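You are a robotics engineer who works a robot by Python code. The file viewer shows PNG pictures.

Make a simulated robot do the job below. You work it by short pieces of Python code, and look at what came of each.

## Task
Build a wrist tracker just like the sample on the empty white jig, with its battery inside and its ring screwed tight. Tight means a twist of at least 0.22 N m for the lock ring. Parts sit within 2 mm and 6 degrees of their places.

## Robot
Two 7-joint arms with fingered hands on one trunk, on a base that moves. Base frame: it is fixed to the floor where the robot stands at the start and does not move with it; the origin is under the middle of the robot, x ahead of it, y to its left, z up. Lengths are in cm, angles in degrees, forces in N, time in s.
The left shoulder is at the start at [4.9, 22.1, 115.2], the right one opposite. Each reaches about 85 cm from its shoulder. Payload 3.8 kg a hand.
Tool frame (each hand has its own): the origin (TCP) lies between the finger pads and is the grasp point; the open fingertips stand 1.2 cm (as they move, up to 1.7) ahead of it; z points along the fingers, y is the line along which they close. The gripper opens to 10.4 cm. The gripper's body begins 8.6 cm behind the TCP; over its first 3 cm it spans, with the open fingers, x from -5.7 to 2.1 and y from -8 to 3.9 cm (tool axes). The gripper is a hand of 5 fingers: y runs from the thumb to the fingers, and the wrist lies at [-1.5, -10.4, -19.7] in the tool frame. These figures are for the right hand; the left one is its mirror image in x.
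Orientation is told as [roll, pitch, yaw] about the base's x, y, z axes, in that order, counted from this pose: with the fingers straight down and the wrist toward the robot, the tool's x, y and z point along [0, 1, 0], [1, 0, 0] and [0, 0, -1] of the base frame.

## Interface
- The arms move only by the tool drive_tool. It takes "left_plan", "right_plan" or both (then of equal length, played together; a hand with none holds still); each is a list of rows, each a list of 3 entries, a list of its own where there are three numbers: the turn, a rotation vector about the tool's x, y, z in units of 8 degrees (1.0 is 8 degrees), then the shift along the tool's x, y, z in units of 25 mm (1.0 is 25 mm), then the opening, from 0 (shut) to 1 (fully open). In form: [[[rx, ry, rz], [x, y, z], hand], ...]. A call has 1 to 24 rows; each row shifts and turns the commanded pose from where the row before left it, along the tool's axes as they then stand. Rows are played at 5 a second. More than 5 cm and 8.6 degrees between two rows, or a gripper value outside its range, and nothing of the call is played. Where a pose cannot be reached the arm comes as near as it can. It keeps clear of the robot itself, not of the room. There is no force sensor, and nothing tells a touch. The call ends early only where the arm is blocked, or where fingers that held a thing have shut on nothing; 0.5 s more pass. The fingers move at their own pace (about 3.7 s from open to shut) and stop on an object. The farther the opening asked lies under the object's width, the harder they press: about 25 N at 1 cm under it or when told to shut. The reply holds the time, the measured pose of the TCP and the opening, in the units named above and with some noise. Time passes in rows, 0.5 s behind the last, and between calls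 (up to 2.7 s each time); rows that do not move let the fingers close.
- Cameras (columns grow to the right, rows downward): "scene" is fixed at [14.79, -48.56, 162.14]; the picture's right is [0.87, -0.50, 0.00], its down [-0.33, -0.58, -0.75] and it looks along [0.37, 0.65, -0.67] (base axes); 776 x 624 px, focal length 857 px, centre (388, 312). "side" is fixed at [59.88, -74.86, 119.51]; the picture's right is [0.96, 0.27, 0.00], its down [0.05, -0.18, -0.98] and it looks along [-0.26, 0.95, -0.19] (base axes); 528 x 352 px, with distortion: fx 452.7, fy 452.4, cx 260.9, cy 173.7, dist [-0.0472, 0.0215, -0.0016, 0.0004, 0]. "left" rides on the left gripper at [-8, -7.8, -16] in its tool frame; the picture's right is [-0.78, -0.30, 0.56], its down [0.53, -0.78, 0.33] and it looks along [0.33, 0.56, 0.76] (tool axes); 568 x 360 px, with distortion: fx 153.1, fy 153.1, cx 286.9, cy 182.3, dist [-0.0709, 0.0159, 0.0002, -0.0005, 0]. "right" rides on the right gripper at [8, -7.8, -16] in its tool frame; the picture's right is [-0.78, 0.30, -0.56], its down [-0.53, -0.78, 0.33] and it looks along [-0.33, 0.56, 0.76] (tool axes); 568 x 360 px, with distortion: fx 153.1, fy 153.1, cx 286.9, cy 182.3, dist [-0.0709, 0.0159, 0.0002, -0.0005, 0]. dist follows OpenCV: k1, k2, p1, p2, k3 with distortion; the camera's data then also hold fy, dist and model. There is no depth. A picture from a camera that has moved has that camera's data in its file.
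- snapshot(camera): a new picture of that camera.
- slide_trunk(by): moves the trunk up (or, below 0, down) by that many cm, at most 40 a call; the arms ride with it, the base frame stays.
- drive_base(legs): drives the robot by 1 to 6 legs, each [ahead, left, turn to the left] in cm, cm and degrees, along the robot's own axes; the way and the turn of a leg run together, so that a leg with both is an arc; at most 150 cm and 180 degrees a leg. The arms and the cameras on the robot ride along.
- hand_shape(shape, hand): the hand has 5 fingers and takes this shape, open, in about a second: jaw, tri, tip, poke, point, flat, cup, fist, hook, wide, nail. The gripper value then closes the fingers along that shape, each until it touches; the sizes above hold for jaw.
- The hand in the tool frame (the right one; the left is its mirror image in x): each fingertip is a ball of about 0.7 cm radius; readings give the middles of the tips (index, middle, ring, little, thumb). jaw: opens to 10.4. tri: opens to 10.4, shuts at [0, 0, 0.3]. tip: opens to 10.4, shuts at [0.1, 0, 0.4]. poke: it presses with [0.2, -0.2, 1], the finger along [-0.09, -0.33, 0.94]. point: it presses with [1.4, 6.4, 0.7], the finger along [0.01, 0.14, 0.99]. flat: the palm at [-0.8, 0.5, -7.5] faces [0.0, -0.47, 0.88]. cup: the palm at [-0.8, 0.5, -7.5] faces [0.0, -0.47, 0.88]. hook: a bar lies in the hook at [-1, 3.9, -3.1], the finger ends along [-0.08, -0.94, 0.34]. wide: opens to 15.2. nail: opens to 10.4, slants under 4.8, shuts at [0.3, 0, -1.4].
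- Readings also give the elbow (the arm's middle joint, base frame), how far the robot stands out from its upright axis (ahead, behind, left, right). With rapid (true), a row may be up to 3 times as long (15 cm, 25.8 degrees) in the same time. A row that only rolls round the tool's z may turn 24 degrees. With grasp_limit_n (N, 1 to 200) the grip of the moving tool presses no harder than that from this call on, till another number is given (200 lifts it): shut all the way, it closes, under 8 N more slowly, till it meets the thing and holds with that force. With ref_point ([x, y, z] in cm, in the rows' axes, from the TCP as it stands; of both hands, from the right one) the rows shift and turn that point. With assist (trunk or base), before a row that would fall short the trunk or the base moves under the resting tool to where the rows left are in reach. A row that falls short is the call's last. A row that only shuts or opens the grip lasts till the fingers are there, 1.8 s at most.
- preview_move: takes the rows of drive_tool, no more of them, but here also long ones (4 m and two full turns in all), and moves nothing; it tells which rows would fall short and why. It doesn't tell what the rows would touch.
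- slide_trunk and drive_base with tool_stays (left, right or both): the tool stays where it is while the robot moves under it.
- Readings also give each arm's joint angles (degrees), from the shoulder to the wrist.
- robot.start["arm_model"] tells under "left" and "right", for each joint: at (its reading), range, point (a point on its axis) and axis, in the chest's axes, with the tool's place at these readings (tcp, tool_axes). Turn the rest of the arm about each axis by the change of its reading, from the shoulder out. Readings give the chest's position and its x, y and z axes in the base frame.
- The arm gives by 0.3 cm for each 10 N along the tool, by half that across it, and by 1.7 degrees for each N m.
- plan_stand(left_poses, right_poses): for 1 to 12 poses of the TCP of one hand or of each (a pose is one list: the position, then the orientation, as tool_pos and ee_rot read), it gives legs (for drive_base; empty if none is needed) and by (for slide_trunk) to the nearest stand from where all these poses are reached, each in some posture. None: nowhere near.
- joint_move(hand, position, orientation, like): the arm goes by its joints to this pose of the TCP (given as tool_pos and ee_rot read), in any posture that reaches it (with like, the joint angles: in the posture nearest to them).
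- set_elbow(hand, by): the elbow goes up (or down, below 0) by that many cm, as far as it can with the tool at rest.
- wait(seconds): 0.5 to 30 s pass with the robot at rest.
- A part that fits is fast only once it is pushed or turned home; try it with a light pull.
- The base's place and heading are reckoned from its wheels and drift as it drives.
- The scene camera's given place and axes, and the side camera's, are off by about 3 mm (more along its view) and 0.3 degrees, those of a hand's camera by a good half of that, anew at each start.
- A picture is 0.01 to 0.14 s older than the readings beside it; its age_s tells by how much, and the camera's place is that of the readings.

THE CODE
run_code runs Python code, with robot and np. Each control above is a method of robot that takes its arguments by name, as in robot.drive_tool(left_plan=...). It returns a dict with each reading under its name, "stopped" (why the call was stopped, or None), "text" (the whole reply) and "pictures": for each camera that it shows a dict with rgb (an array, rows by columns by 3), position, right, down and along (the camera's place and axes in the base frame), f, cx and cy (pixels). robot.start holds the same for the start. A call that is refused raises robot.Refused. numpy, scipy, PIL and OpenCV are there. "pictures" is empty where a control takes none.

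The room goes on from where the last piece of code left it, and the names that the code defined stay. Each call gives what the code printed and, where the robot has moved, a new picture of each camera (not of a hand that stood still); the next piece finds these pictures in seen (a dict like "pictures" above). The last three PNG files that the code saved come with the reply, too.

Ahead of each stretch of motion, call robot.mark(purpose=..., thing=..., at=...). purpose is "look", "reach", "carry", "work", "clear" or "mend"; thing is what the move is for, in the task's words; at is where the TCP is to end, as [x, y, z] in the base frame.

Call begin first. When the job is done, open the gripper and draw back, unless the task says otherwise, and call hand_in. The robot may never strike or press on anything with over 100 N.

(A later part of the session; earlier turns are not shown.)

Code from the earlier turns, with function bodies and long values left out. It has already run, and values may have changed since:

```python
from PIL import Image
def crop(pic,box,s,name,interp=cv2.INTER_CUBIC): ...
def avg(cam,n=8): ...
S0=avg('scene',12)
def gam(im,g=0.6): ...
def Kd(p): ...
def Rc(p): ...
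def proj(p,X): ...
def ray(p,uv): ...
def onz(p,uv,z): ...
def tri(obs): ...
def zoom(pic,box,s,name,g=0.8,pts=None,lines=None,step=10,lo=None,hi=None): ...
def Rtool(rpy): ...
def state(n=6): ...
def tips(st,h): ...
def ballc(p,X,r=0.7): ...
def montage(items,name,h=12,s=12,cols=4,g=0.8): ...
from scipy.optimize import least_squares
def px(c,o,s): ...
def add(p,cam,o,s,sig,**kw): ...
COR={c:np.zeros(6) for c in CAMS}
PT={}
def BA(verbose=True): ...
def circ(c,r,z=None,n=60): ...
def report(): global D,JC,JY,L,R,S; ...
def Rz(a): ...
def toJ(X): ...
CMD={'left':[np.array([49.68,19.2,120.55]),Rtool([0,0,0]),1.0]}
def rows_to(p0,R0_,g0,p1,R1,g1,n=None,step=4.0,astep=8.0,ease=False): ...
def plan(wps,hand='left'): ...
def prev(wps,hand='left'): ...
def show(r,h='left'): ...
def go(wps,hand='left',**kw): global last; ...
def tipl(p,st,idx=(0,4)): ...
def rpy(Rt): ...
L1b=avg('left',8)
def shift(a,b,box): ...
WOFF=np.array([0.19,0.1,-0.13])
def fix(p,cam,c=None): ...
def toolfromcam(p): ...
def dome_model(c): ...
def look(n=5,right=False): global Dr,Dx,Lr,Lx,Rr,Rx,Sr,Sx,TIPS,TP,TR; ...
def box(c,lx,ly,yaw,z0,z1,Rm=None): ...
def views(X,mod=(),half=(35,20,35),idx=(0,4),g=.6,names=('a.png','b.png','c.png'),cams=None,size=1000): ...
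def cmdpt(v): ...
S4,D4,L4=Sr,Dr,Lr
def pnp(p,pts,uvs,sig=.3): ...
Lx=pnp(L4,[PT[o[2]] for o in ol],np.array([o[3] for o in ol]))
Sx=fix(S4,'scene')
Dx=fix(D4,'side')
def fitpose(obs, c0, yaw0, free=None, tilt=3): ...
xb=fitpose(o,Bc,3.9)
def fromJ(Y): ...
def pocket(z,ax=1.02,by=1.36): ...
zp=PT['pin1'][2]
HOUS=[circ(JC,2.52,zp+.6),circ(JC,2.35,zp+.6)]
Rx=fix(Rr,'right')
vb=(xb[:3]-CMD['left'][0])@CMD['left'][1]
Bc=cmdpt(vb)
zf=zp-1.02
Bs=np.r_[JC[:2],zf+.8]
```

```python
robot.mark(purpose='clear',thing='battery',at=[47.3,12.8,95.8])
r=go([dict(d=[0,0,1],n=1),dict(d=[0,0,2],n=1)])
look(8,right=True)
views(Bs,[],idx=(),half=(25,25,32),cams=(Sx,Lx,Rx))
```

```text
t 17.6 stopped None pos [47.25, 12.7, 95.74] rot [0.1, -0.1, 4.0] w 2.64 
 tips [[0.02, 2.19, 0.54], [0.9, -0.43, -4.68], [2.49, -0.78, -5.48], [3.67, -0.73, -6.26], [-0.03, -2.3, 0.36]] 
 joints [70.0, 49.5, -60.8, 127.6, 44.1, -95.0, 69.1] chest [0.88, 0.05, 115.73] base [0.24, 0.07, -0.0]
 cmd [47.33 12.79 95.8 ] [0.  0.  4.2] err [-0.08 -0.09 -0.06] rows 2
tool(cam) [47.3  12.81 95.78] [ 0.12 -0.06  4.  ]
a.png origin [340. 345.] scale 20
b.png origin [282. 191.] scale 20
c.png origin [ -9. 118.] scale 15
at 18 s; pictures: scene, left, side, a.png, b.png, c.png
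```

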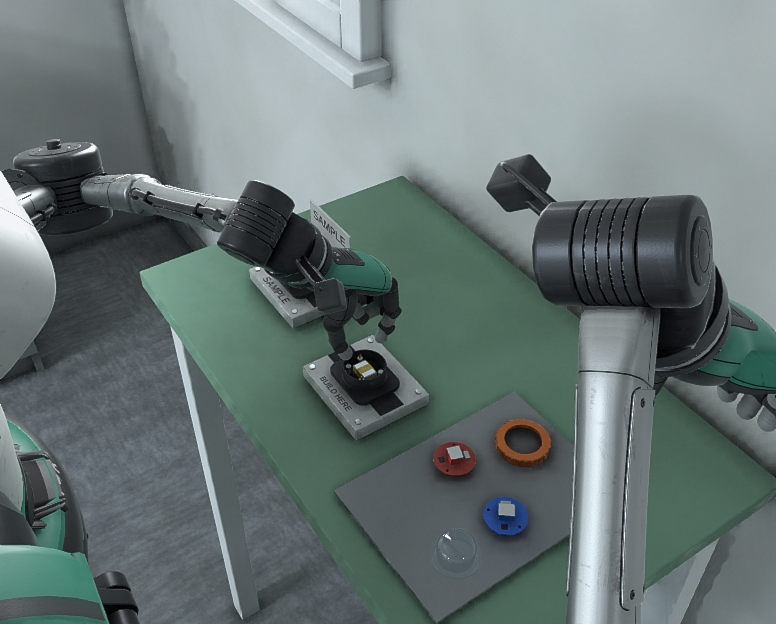

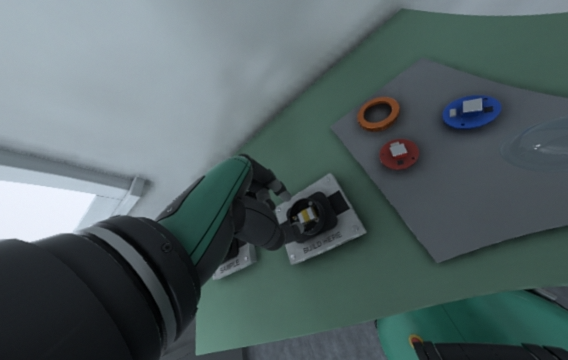

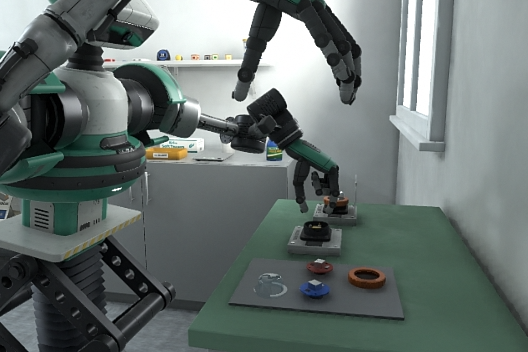

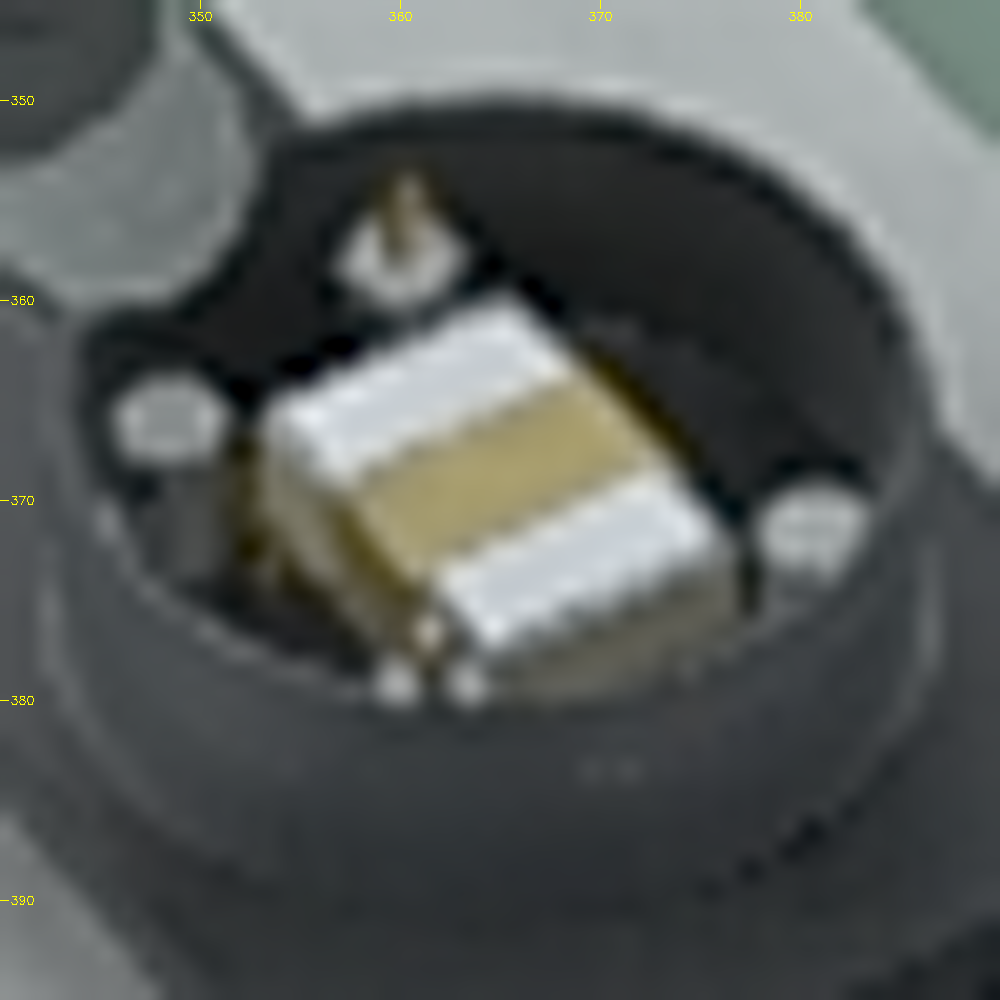

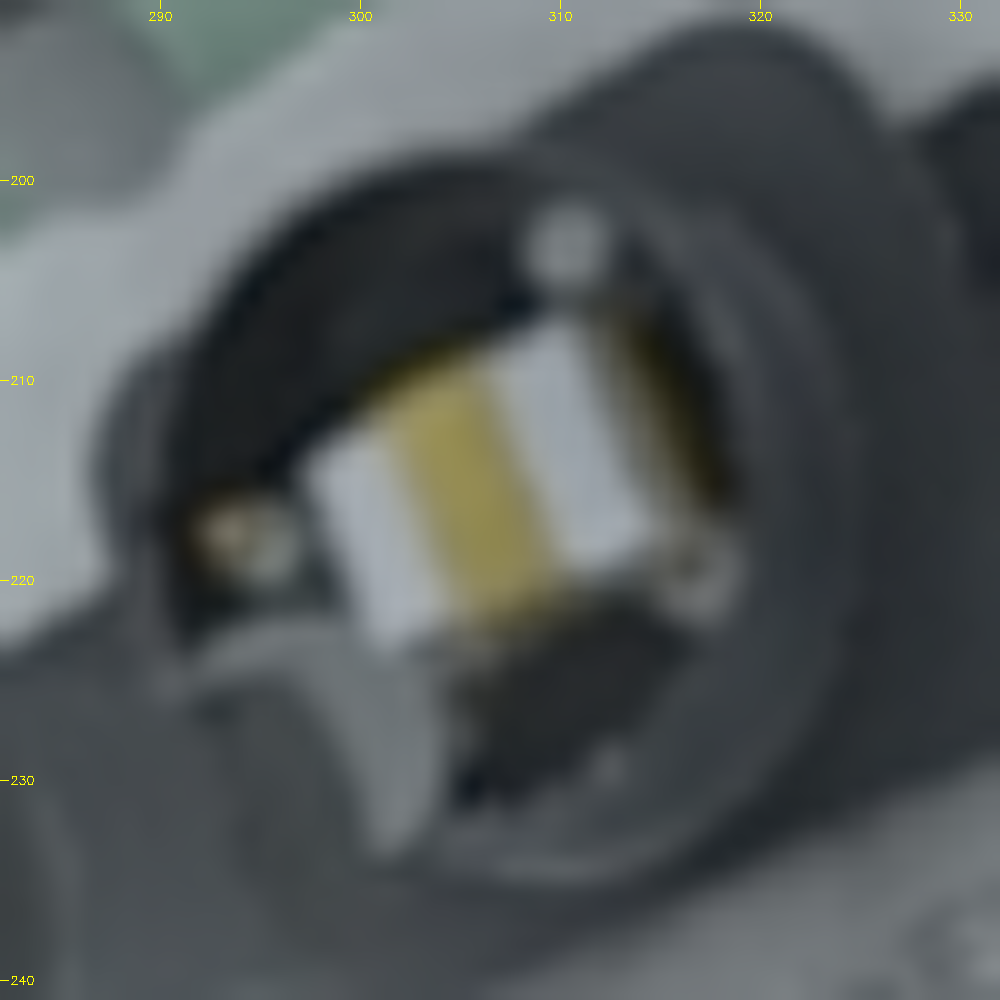

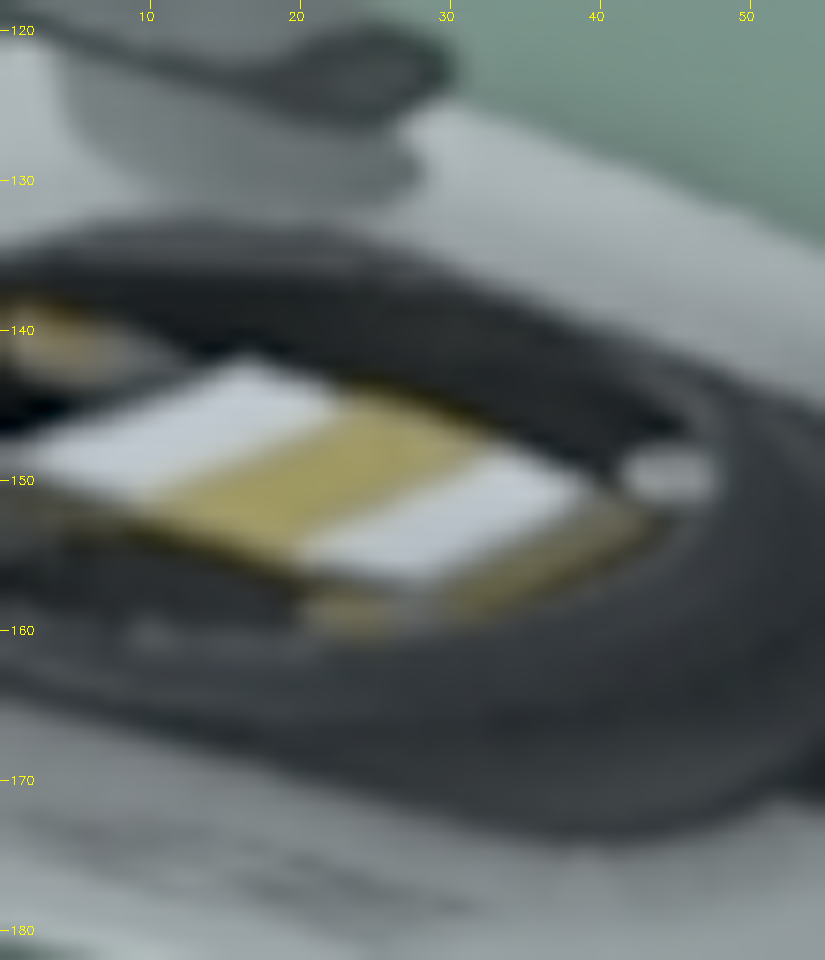

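```python
S5,D5,L5,R5=Sr,Dr,Lr,Rr
L5f=pnp(L5,[PT['post2'],PT['pin1']],px([(567,245),(258,545)],(282,191),20))
print(proj(Rx,[PT['post2']]),px((668,473),(0,118),15))
a,b=.85,1.2
cs=[(-a,b,0),(a,b,0),(a,-b,0),(-a,-b,0)]
o=[(Sx,m,px(u,(340,345),20),.3) for m,u in zip(cs,[(256,410),(505,287),(730,540),(488,657)])]
o+=[(L5f,m,px(u,(282,191),20),.4) for m,u in zip(cs,[(375,672),(298,452),(572,303),(655,535)])]
o+=[(Rx,m,px(u,(0,118),15),np.array([1.0,.5])) for m,u in zip(cs,[(15,460),(247,350),(597,487),(420,587)])]
xb=fitpose(o,Bs,3.9,tilt=20); print(toJ(xb[:3]),zp)
t1_=tri([(Sx,px((409,183),(340,345),20)),(Dx,px((553,532),(280,185),14)),(L5f,px((225,535),(282,191),20))]); print('pin1 tip',t1_,toJ(t1_[0]))
for z in (92.15,92.25,92.35):
    print(z,toJ(onz(Sx,px([(409,183),(430,632)],(340,345),20),z)))
print(toJ(onz(Sx,px([(431,686)],(340,345),20),zp)),toJ(onz(L5f,px([(693,575)],(282,191),20),zp)))
print(toJ(PT['pin1']),toJ(PT['post1']),toJ(PT['post2']))
for k in('hole1','hole2'):
    d=PT[k]-PT['blue']; print(k,np.hypot(*d[:2]),np.degrees(np.arctan2(d[1],d[0])))
d=PT['hole1']-PT['hole2']; print(np.linalg.norm(d),np.degrees(np.arctan2(d[1],d[0])))
print(shift(S0['rgb'],S5['rgb'],(478,490,535,545)))
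zoom(Dx,(296,209,336,249),25,'a.png',g=.6)
```

```text
pnp [ 0.08 -0.03  0.01 -0.03 -0.08  0.02] rms 0.07524588241568186
[[ 45.61 149.64]] [ 44.53 149.53]
pose [47.36 12.59 91.62  0.41 -2.4   3.41] sd [0.03 0.06 0.07 1.09 1.63 0.7 ] res [ 1.  -0.2  0.8 -0.1  0.4 -0.6 -1.   0.8  0.4 -0.1  0.1  1.2 -1.   1.2  0.2 -1.4 -1.  -0.4 -0.3  1.4  0.7  0.1 -0.4 -0.1  0.  -0.1]
[[ 0.05  0.   91.62]] 91.660175762941
pin1 tip (array([47.7 , 14.36, 92.17]), [array([-0.4,  0.7]), array([ 0.2, -0.2]), array([-0.1, -0.2])]) [[ 0.51  1.75 92.17]]
92.15 [[ 0.62  1.83 92.15]
 [-1.22 -1.3  92.15]]
92.25 [[ 0.57  1.74 92.25]
 [-1.27 -1.38 92.25]]
92.35 [[ 0.51  1.65 92.35]
 [-1.32 -1.46 92.35]]
[[-1.2  -1.26 91.66]] [[-1.28 -1.31 91.66]]
[[ 0.49  1.73 91.66]] [[-1.33  1.34 91.66]] [[ 1.32 -1.44 91.66]]
hole1 1.8220984138576637 128.20355815204508
hole2 1.830039902020839 -77.61169230706957
3.559855938275257 115.26738094062374
[-0.01 -0.03]
at 18 s; pictures: a.png
```

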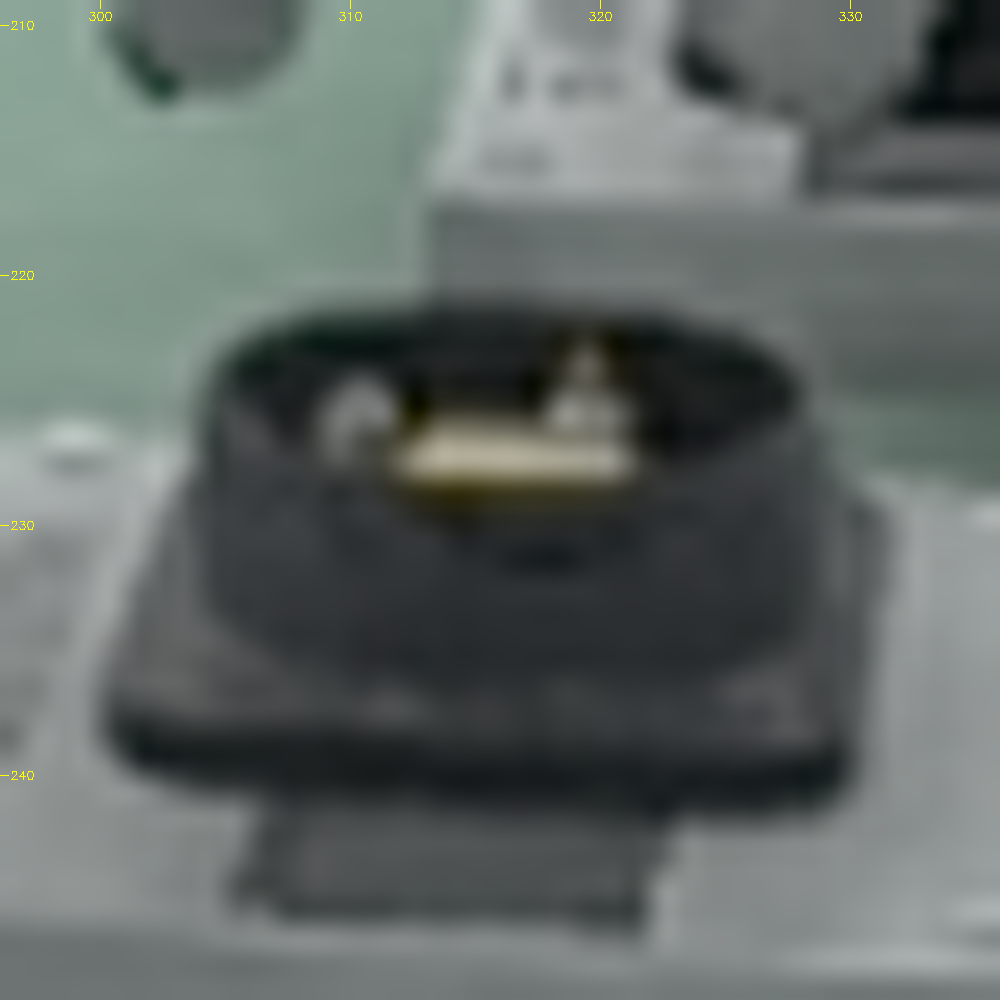

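```python
robot.mark(purpose='work',thing='battery',at=[47.3,12.65,92.4])
r=go([dict(p=[47.32,12.66,93.4],w=0,n=5),dict(p=[47.32,12.66,92.38],n=4)],grasp_limit_n=10)
look(8,right=True)
print(shift(S5['rgb'],Sr['rgb'],(362,371,378,380)))
views(Bs,box(xb,1.7,2.4,3.6,0,xb[2])[:1],idx=(),half=(25,20,25))
```

```text
t 19.9 stopped None pos [47.28, 12.59, 92.6] rot [0.0, -0.4, 4.2] w 0.02 
 tips [[-0.19, 0.4, 0.38], [0.95, -0.42, -5.21], [2.57, -0.56, -6.01], [3.64, -0.7, -6.52], [-0.04, -0.72, 0.25]] 
 joints [67.6, 50.1, -64.1, 127.0, 39.8, -91.4, 70.6] chest [0.83, 0.07, 115.73] base [0.24, 0.07, -0.0]
 cmd [47.32 12.66 92.38] [0.  0.  4.2] err [-0.04 -0.07  0.22] rows 9
tool(cam) [47.47 12.59 92.59] [ 0.22 -0.34  4.05]
[0.98 2.71]
a.png origin [340. 345.] scale 20
b.png origin [296. 209.] scale 25
c.png origin [270. 189.] scale 20
at 20 s; pictures: scene, left, side, a.png, b.png, c.png
```

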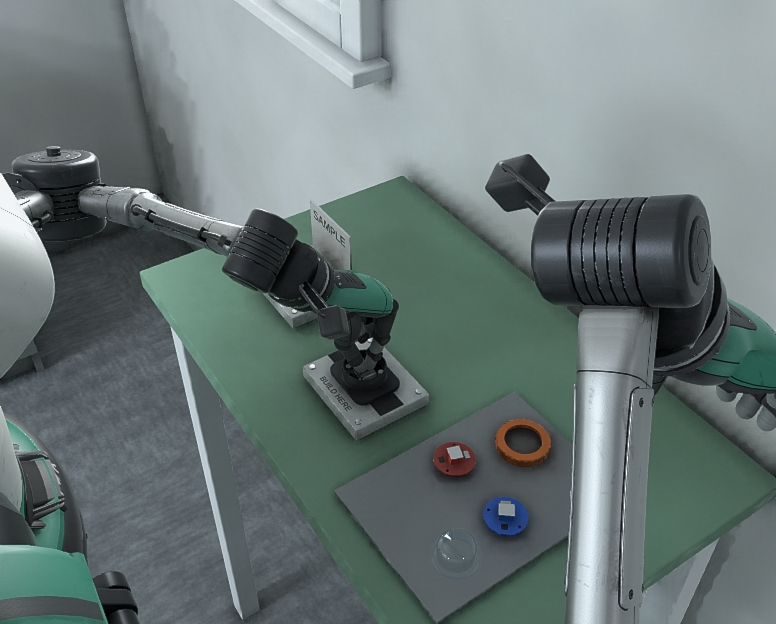

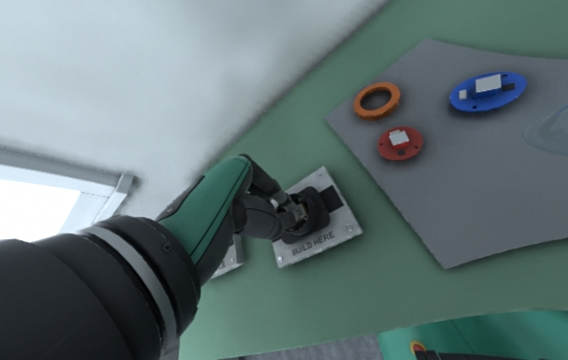

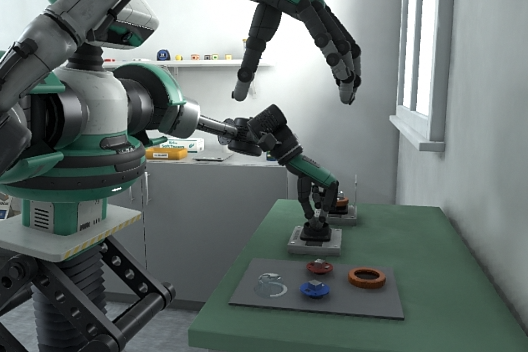

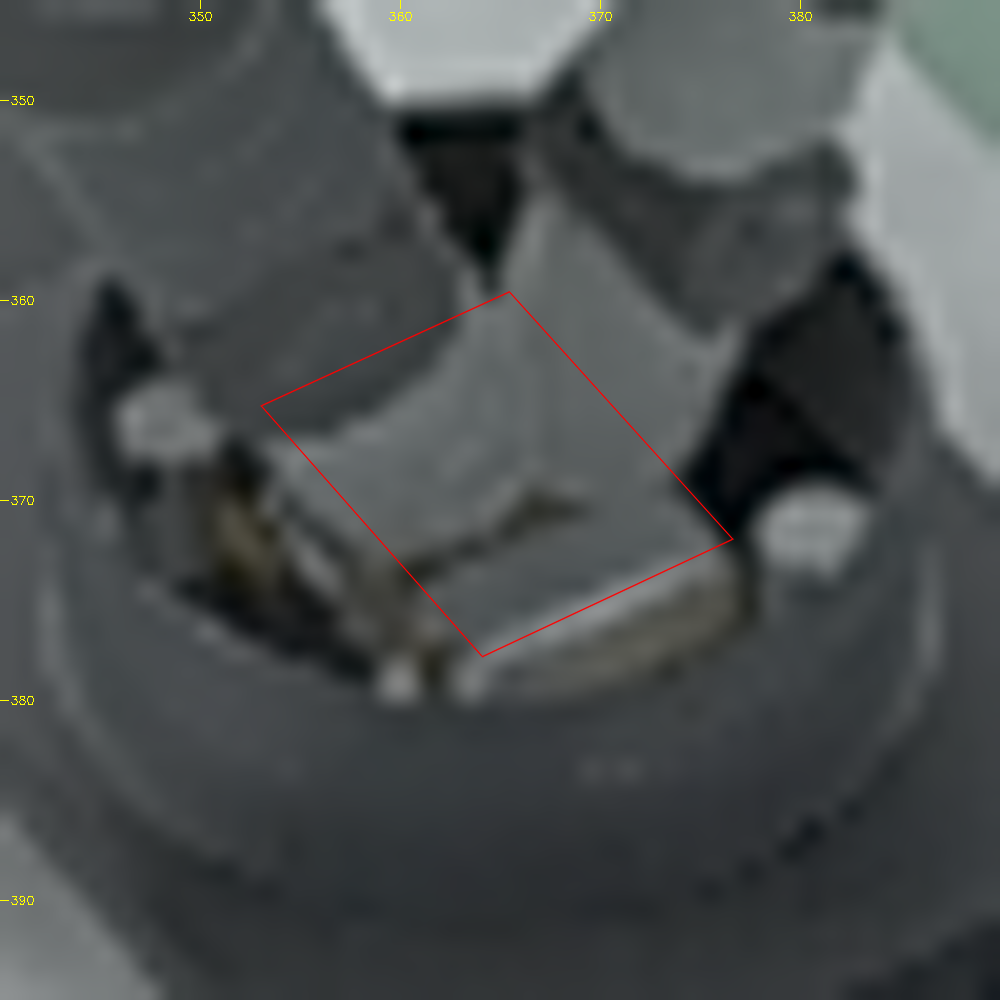

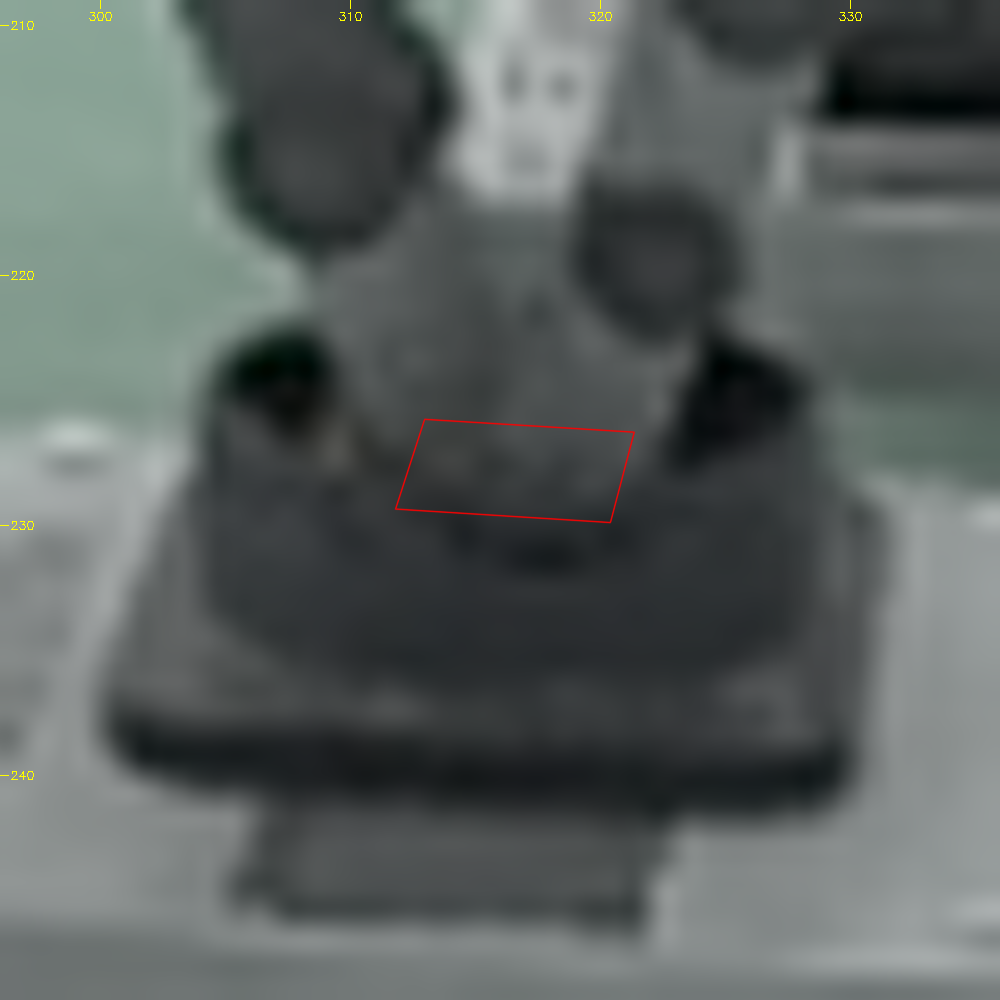

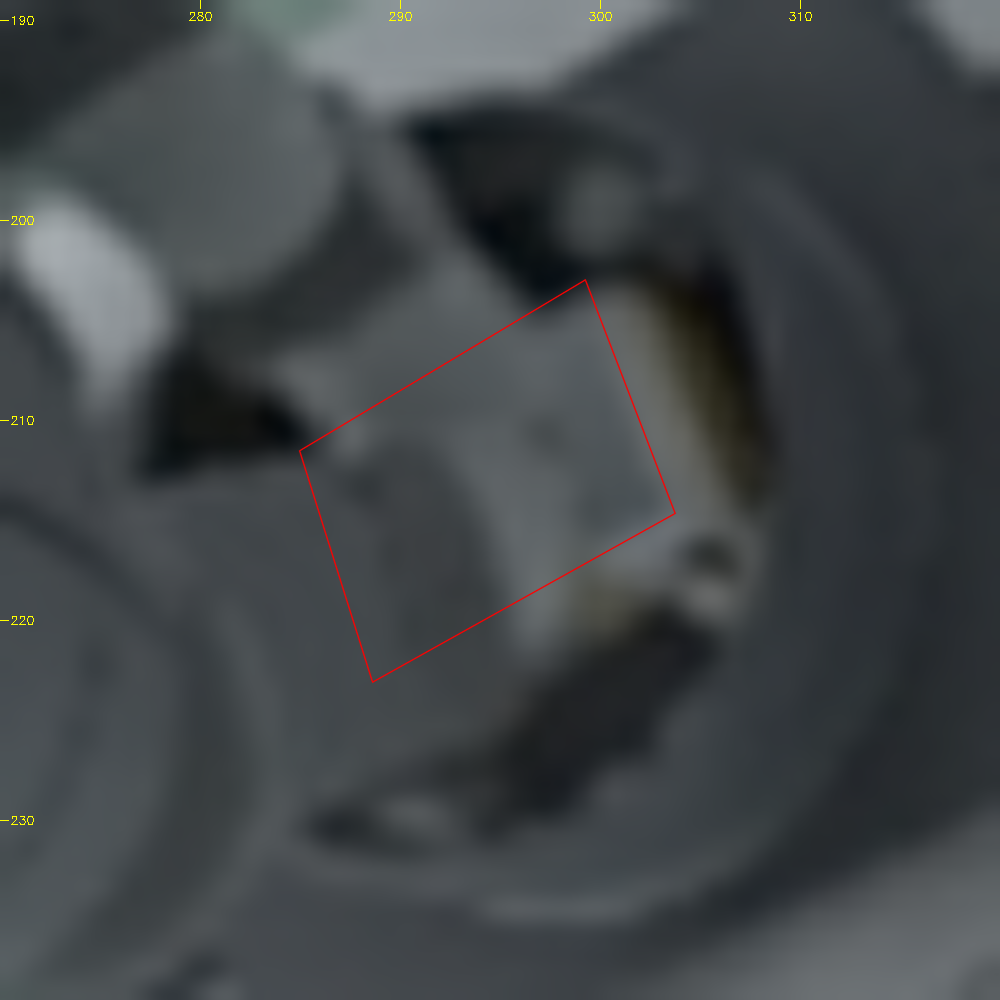

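```python
L4f=fix(L4,'left')
for nm,ob,c in [('blue',[(L4f,px((826,168),(320,75),6)),(L,px((1036,237),(280,130),6)),(R,px((1020,549),(0,105),6)),(fix(L1b,'left'),px((497,196),(250,112),7))],PT['blue']),('red',[(S,px((572,310),(385,410),7)),(D,px((1080,304),(250,245),14)),(R,px((845,456),(0,105),6))],PT['red'])]:
    X,e=tri(ob); d=X-c; print(nm,X,np.hypot(*d[:2]),np.degrees(np.arctan2(d[1],d[0])),e)
bl=onz(S,px([(422,326),(720,346),(724,565),(420,543)],(475,485),18),PT['blue'][2])
bl2=onz(L4f,px([(893,168),(892,91),(1023,63),(1030,141)],(320,75),6),PT['blue'][2])
for q in (bl,bl2):
    print(q.mean(0),[(round(np.linalg.norm(q[(i+1)%4]-q[i]),2),round(np.degrees(np.arctan2(*(q[(i+1)%4]-q[i])[1::-1])),1)) for i in range(4)])
BL=PT['blue'].copy()
wp=[dict(d=[0,0,2.2],n=2),dict(p=[47.8,9,95.5],yaw=12,w=2.5,n=2),dict(p=[50.5,-9.5,94],yaw=51,n=7),dict(p=[BL[0],BL[1],92.6],yaw=55.3,n=3)]
prev(wp);
```

```text
blue [51.47 -9.68 89.91] 1.3673070353826322 56.256874032000965 [array([ 0.2, -0.4]), array([ 0.3, -0.2]), array([-0.,  0.]), array([-0. ,  0.5])]
red [51.5  -2.56 89.86] 1.3673270530154806 -16.56430763458588 [array([0.2, 0.2]), array([ 0.1, -0.1]), array([-0.2,  0.1])]
[ 50.71 -10.82  90.58] [(np.float64(1.66), np.float64(-34.4)), (np.float64(1.46), np.float64(-125.3)), (np.float64(1.67), np.float64(145.3)), (np.float64(1.45), np.float64(54.3))]
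[ 50.7  -10.78  90.58] [(np.float64(1.7), np.float64(-36.0)), (np.float64(1.39), np.float64(-124.8)), (np.float64(1.64), np.float64(145.7)), (np.float64(1.44), np.float64(57.7))]
14 every row is in reach
left fingertips at the last pose, as now bent (base frame): [[51.0, -10.7, 92.2], [49.6, -10.7, 97.8], [48.2, -10.0, 98.6], [47.2, -9.4, 99.1], [50.2, -11.5, 92.3]]
at 20 s; pictures: scene, side
```

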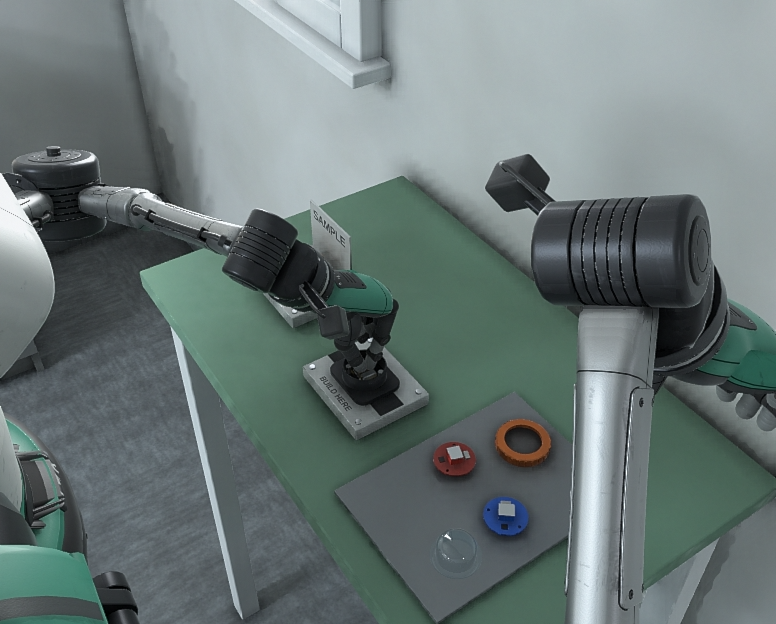

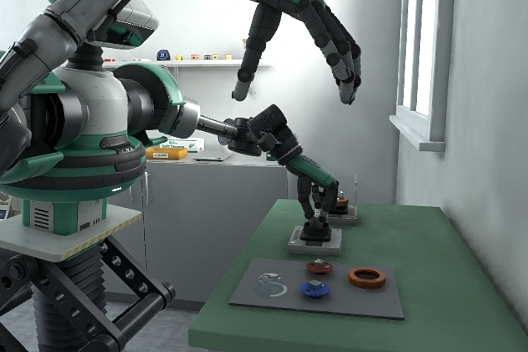

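```python
robot.mark(purpose='reach',thing='blue circuit board',at=[50.7,-10.8,91.0])
r=go([dict(d=[0,0,2.2],n=2),dict(p=[47.8,9,95.5],yaw=12,w=2.5,n=2),dict(p=[49.5,-2.5,94.8],yaw=36,n=4)])
look(8,right=True)
A=zoom(S5,(345,350,385,385),16,None,g=.6);B=zoom(Sr,(345,350,385,385),16,None,g=.6)
A2=zoom(D5,(296,209,336,244),16,None,g=.6);B2=zoom(Dr,(296,209,336,244),16,None,g=.6)
Image.fromarray(np.vstack([np.hstack([A,B]),np.hstack([A2,B2])])).save('a.png')
print(shift(S5['rgb'],Sr['rgb'],(357,362,374,375)))
```

```text
t 22.1 stopped None pos [49.17, -2.57, 94.7] rot [0.1, 0.1, 36.2] w 2.63 
 tips [[-0.01, 1.88, 0.41], [0.89, -0.41, -4.71], [2.53, -0.79, -5.47], [3.62, -0.8, -6.2], [-0.03, -2.09, 0.28]] 
 joints [88.6, 10.7, -82.2, 95.9, 47.3, -113.5, 110.9] chest [0.86, 0.11, 115.77] base [0.24, 0.07, -0.0]
 cmd [49.5 -2.5 94.8] [ 0.  0. 36.] err [-0.33 -0.07 -0.1 ] rows 8
tool(cam) [49.7  -2.45 94.7 ] [ 0.21  0.16 36.18]
Traceback (most recent call last):
  File "code29", line 8, in <module>
    print(shift(S5['rgb'],Sr['rgb'],(357,362,374,375)))
          ~~~~~^^^^^^^^^^^^^^^^^^^^^^^^^^^^^^^^^^^^^^^
  File "code13", line 14, in shift
    return cv2.findTransformECC(A,B,np.eye(2,3,dtype=np.float32),cv2.MOTION_TRANSLATION,(3,100,1e-6),None,3)[1][:,2]
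           ~~~~~~~~~~~~~~~~~~~~^^^^^^^^^^^^^^^^^^^^^^^^^^^^^^^^^^^^^^^^^^^^^^^^^^^^^^^^^^^^^^^^^^^^^^^^^^^^^
cv2.error: OpenCV(4.12.0) /io/opencv/modules/video/src/ecc.cpp:589: error: (-7:Iterations do not converge) The algorithm stopped before its convergence. The correlation is going to be minimized. Images may be uncorrelated or non-overlapped in function 'findTransformECC'
at 22 s; pictures: scene, left, side, a.png
```

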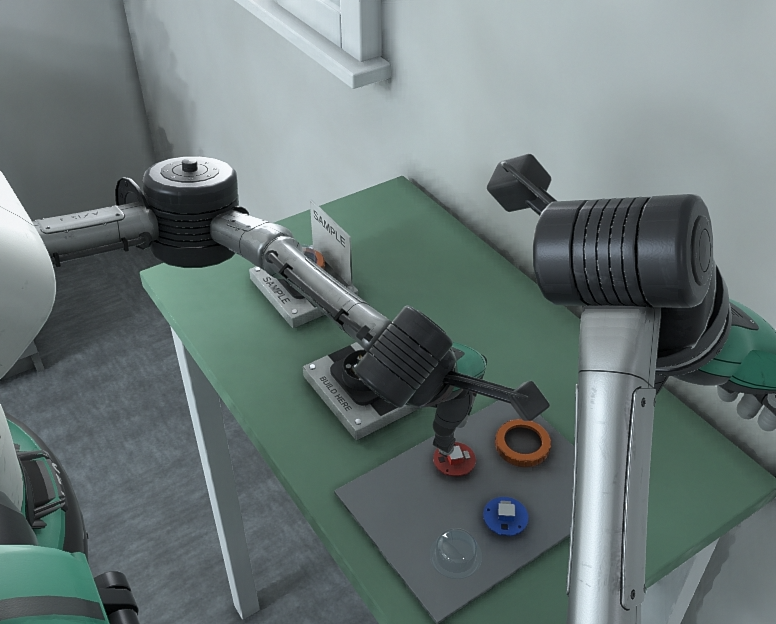

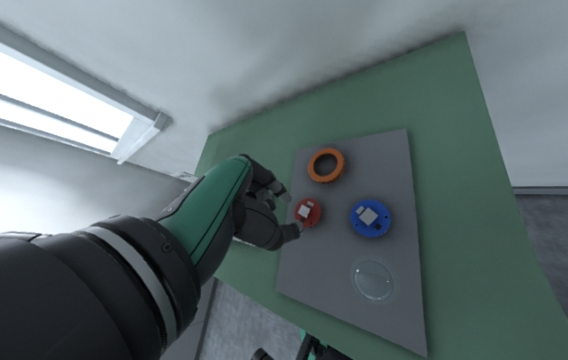

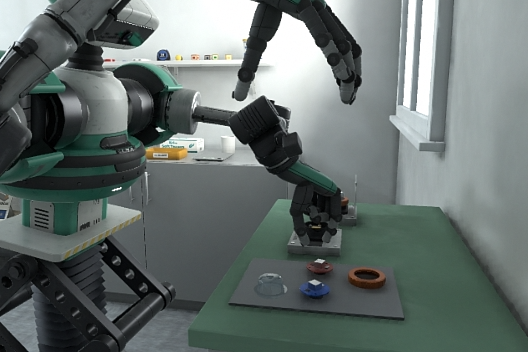

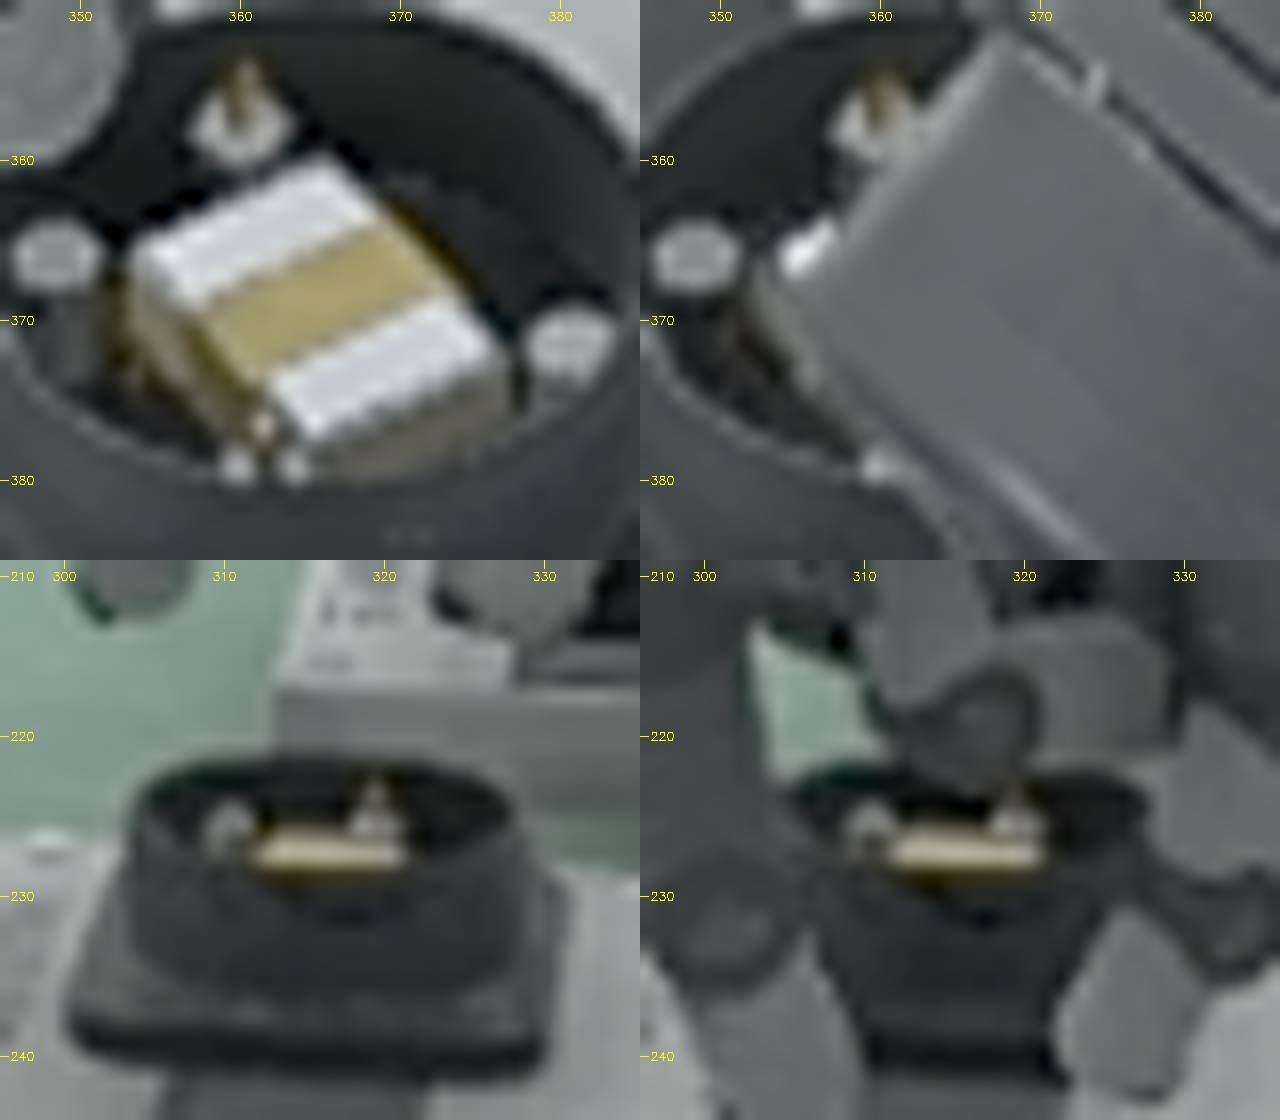

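```python
L6,S6,D6=Lr,Sr,Dr
pp=proj(Lx,[PT[k] for k in('red','blue','ring','hole1','hole2','bchip','mNE','mNW','mSE','mSW')])
zoom(Lx,(285,135,405,245),10,'a.png',g=.7,pts=pp)
zoom(Lx,(340,245,405,310),15,'b.png',g=1,lo=40,hi=130)
A=zoom(Sx,(420,518,490,588),10,None,lo=30,hi=160,g=1);B=zoom(Dx,(245,260,295,310),14,None,lo=30,hi=160,g=1)
Image.fromarray(np.hstack([A,B])).save('c.png')
```

```text
at 22 s; pictures: a.png, b.png, c.png
```

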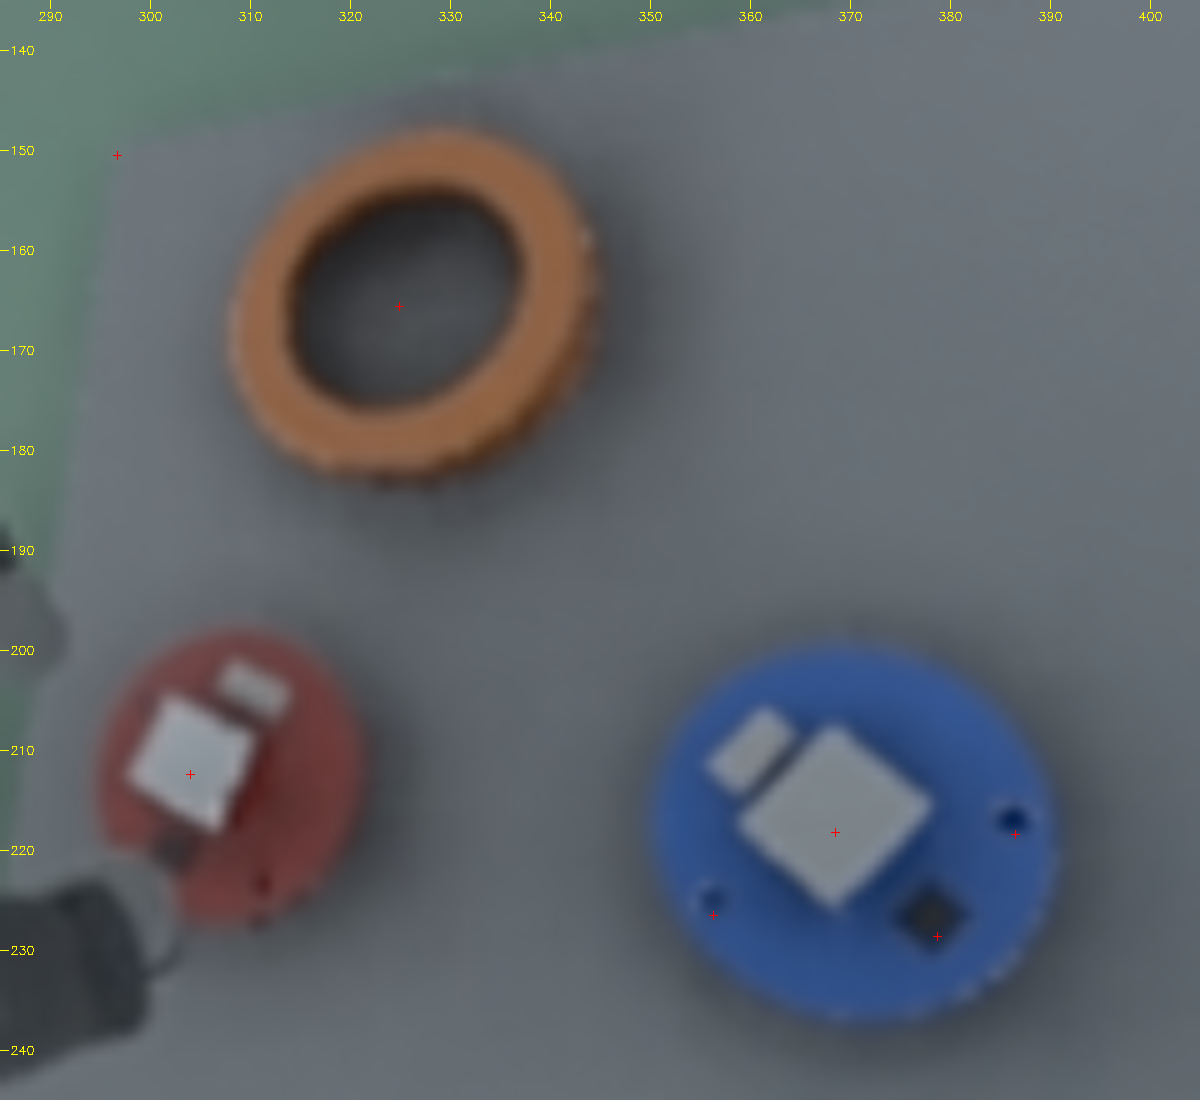

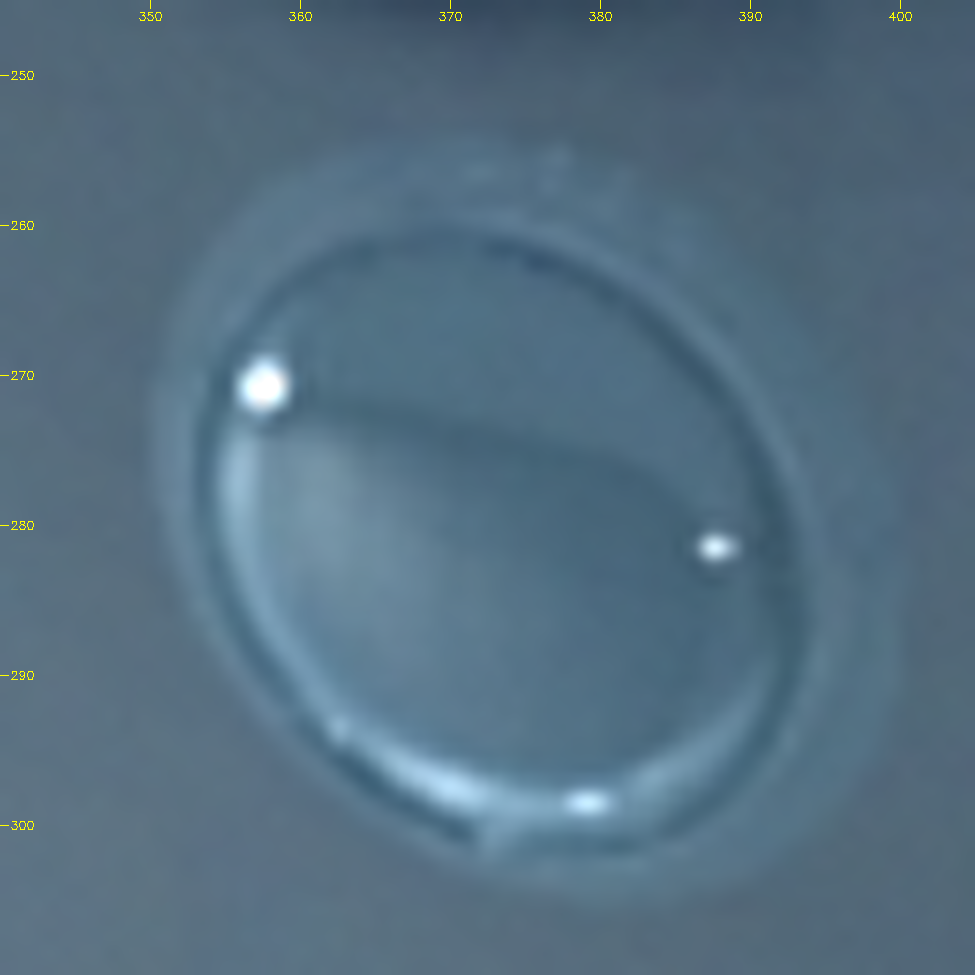

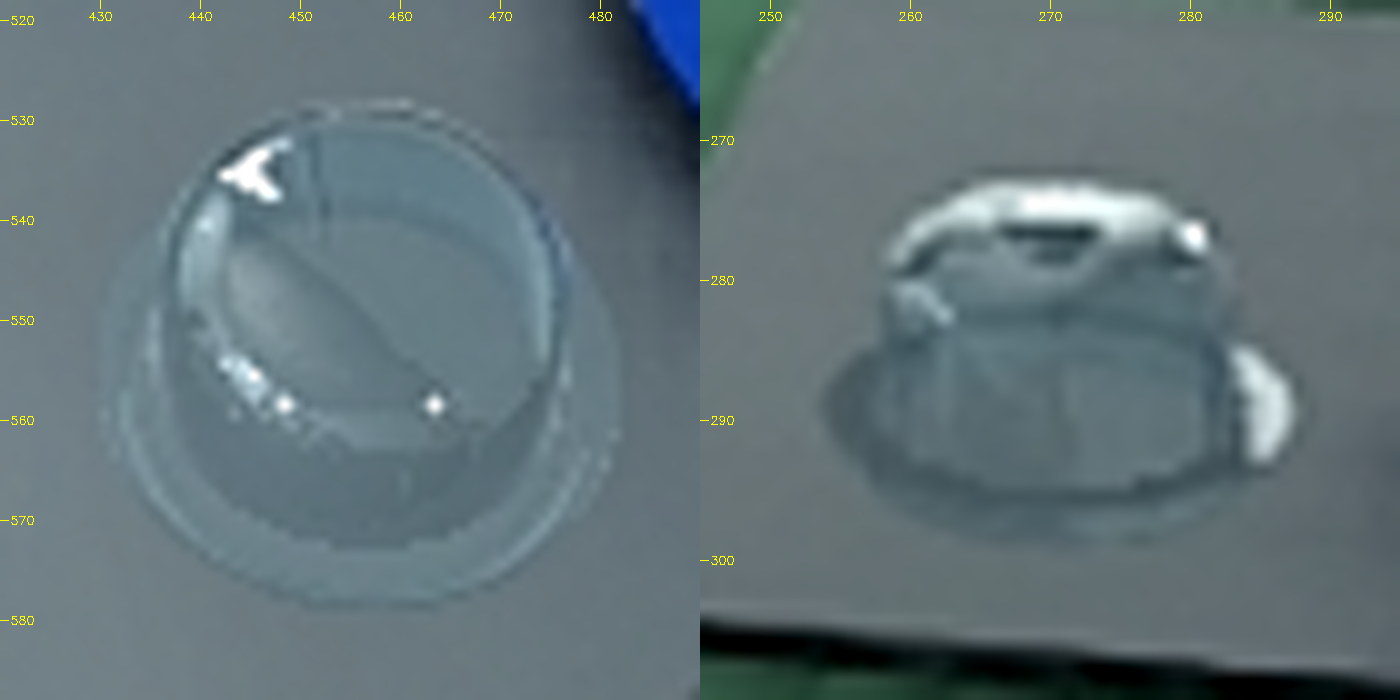

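```python
def pnp(p,pts,uvs,sig=.3):
    def f(c):
        return np.r_[((proj(fix(p,'left',COR['left']+c),pts)-uvs)/sig).ravel(),c/np.array([.15,.15,.15,.15,.15,.15])]
    s=least_squares(f,np.zeros(6)); print('pnp',s.x,'rms',np.sqrt(np.mean(s.fun[:-6]**2))*sig)
    q=fix(p,'left',s.x); q['position']=q['position']-WOFF; tp,tr=toolfromcam(q); print(' tool by pnp',tp,rpy(tr))
    q=fix(p,'left',COR['left']+s.x); q['tp'],q['tr']=tp,tr
    return q
u=lambda c:px(c,(285,135),10)
L6f=pnp(L6,[PT[k] for k in('red','blue','ring','hole1','hole2','bchip')],u([(191,762),(835,815),(403,293),(711,899),(1012,820),(931,916)]))
zb=PT['hole1'][2]
H=onz(L6f,u([(711,899),(1012,820)]),zb); Q=onz(L6f,u([(834,722),(935,805),(834,910),(737,823)]),BL[2]); print(H,Q.mean(0))
print([(round(np.linalg.norm(Q[(i+1)%4]-Q[i]),2),round(np.degrees(np.arctan2(*(Q[(i+1)%4]-Q[i])[1::-1])),1)) for i in range(4)])
d=H[0]-H[1]; print('holes',np.linalg.norm(d),np.degrees(np.arctan2(d[1],d[0])))
from scipy.ndimage import map_coordinates,gaussian_filter
def edge_pts(p,chan,c,r,z,angs,w=0.3,sign=-1,minc=3):
    out=[]; rr=np.linspace(r-w,r+w,61)
    for a in np.radians(angs):
        X=np.c_[c[0]+rr*np.cos(a),c[1]+rr*np.sin(a),np.full(61,z)]; uv=proj(p,X)
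        v=map_coordinates(chan,[uv[:,1]-.5,uv[:,0]-.5],order=3,mode='nearest'); g=sign*np.gradient(v)
        i=np.argmax(g)
        if 3<i<57 and sign*(v[-1]-v[0])>minc:
            wv=np.clip(g-0.5*g[i],0,None); out.append((uv*wv[:,None]).sum(0)/wv.sum())
    return np.array(out)
def fitcirc(obs,c,r,z,fixr=False,fixz=False):
    def f(x):
        o=[np.hypot(*(onz(p,uv,x[2])[:,:2]-x[:2]).T)-x[3] for p,uv in obs]
        return np.r_[np.concatenate(o),(x[3]-r)*(100 if fixr else 0),(x[2]-z)*(100 if fixz else 0.01)]
    s=least_squares(f,[c[0],c[1],z,r],loss='soft_l1',f_scale=.03); print('circle',s.x,'rms',np.sqrt(np.mean(s.fun**2)).round(3),[len(uv) for p,uv in obs]); return s.x
blue=lambda p:p['rgb'][...,2]-p['rgb'][...,0]
A=np.arange(0,360,8)
xc=fitcirc([(p,edge_pts(p,blue(p),BL,2.27,zb,A)) for p in(S,L6f,L4f)],BL,2.27,zb)
xr=fitcirc([(p,edge_pts(p,p['rgb'][...,0],PT['ring'],2.0,PT['ring'][2],A,sign=1)) for p in(S,L6f,L4f)],PT['ring'],2.0,PT['ring'][2])
print(tri([(S,px((362,380),(420,518),10)),(D,px((361,408),(245,260),14)),(L6f,px((523,515),(340,245),15))]))
r=go([dict(p=[50.5,-9.5,94],yaw=51,n=3),dict(p=[BL[0],BL[1],92.5],yaw=55.3,n=3),dict(n=1)])
look(6)
BM=[circ(BL,2.27,zb)]+box(BL,1.45,1.67,55.3,zb,BL[2])[:1]
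views(BL+[0,0,.3],BM,half=(35,25,35))
```

```text
pnp [-0.02  0.15 -0.1   0.11  0.01  0.04] rms 0.19814794056348434
 tool by pnp [49.49 -2.5  94.73] [ 0.23  0.22 36.27]
[[ 49.58  -9.37  89.61]
 [ 51.06 -12.6   89.61]] [ 50.72 -10.82  90.58]
[(np.float64(1.41), np.float64(-126.1)), (np.float64(1.66), np.float64(145.2)), (np.float64(1.43), np.float64(54.2)), (np.float64(1.66), np.float64(-35.3))]
holes 3.550015495337692 114.69728390028706
circle [ 50.72 -10.79  89.51   2.28] rms 0.028 [45, 45, 45]
circle [58.08 -3.78 89.74  2.03] rms 0.034 [45, 45, 41]
(array([ 44.05, -11.97,  89.14]), [array([ 0.3, -0.5]), array([-0.5,  0.1]), array([-0.1, -0.4])])
t 24.0 stopped None pos [50.61, -10.86, 92.41] rot [0.0, 0.1, 55.1] w 2.63 
 tips [[-0.01, 1.88, 0.41], [0.89, -0.41, -4.71], [2.53, -0.79, -5.47], [3.62, -0.8, -6.2], [-0.03, -2.09, 0.28]] 
 joints [93.8, -13.3, -90.7, 62.6, 57.3, -111.9, 125.6] chest [0.86, 0.06, 115.79] base [0.24, 0.07, -0.0]
 cmd [ 50.71 -10.81  92.5 ] [ 0.   0.  55.3] err [-0.1  -0.05 -0.09] rows 7
tool(cam) [ 50.8  -10.9   92.35] [ 0.1   0.21 55.02]
a.png origin [472. 473.] scale 14
b.png origin [290. 255.] scale 20
c.png origin [260. 178.] scale 14
at 24 s; pictures: scene, left, side, a.png, b.png, c.png
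```

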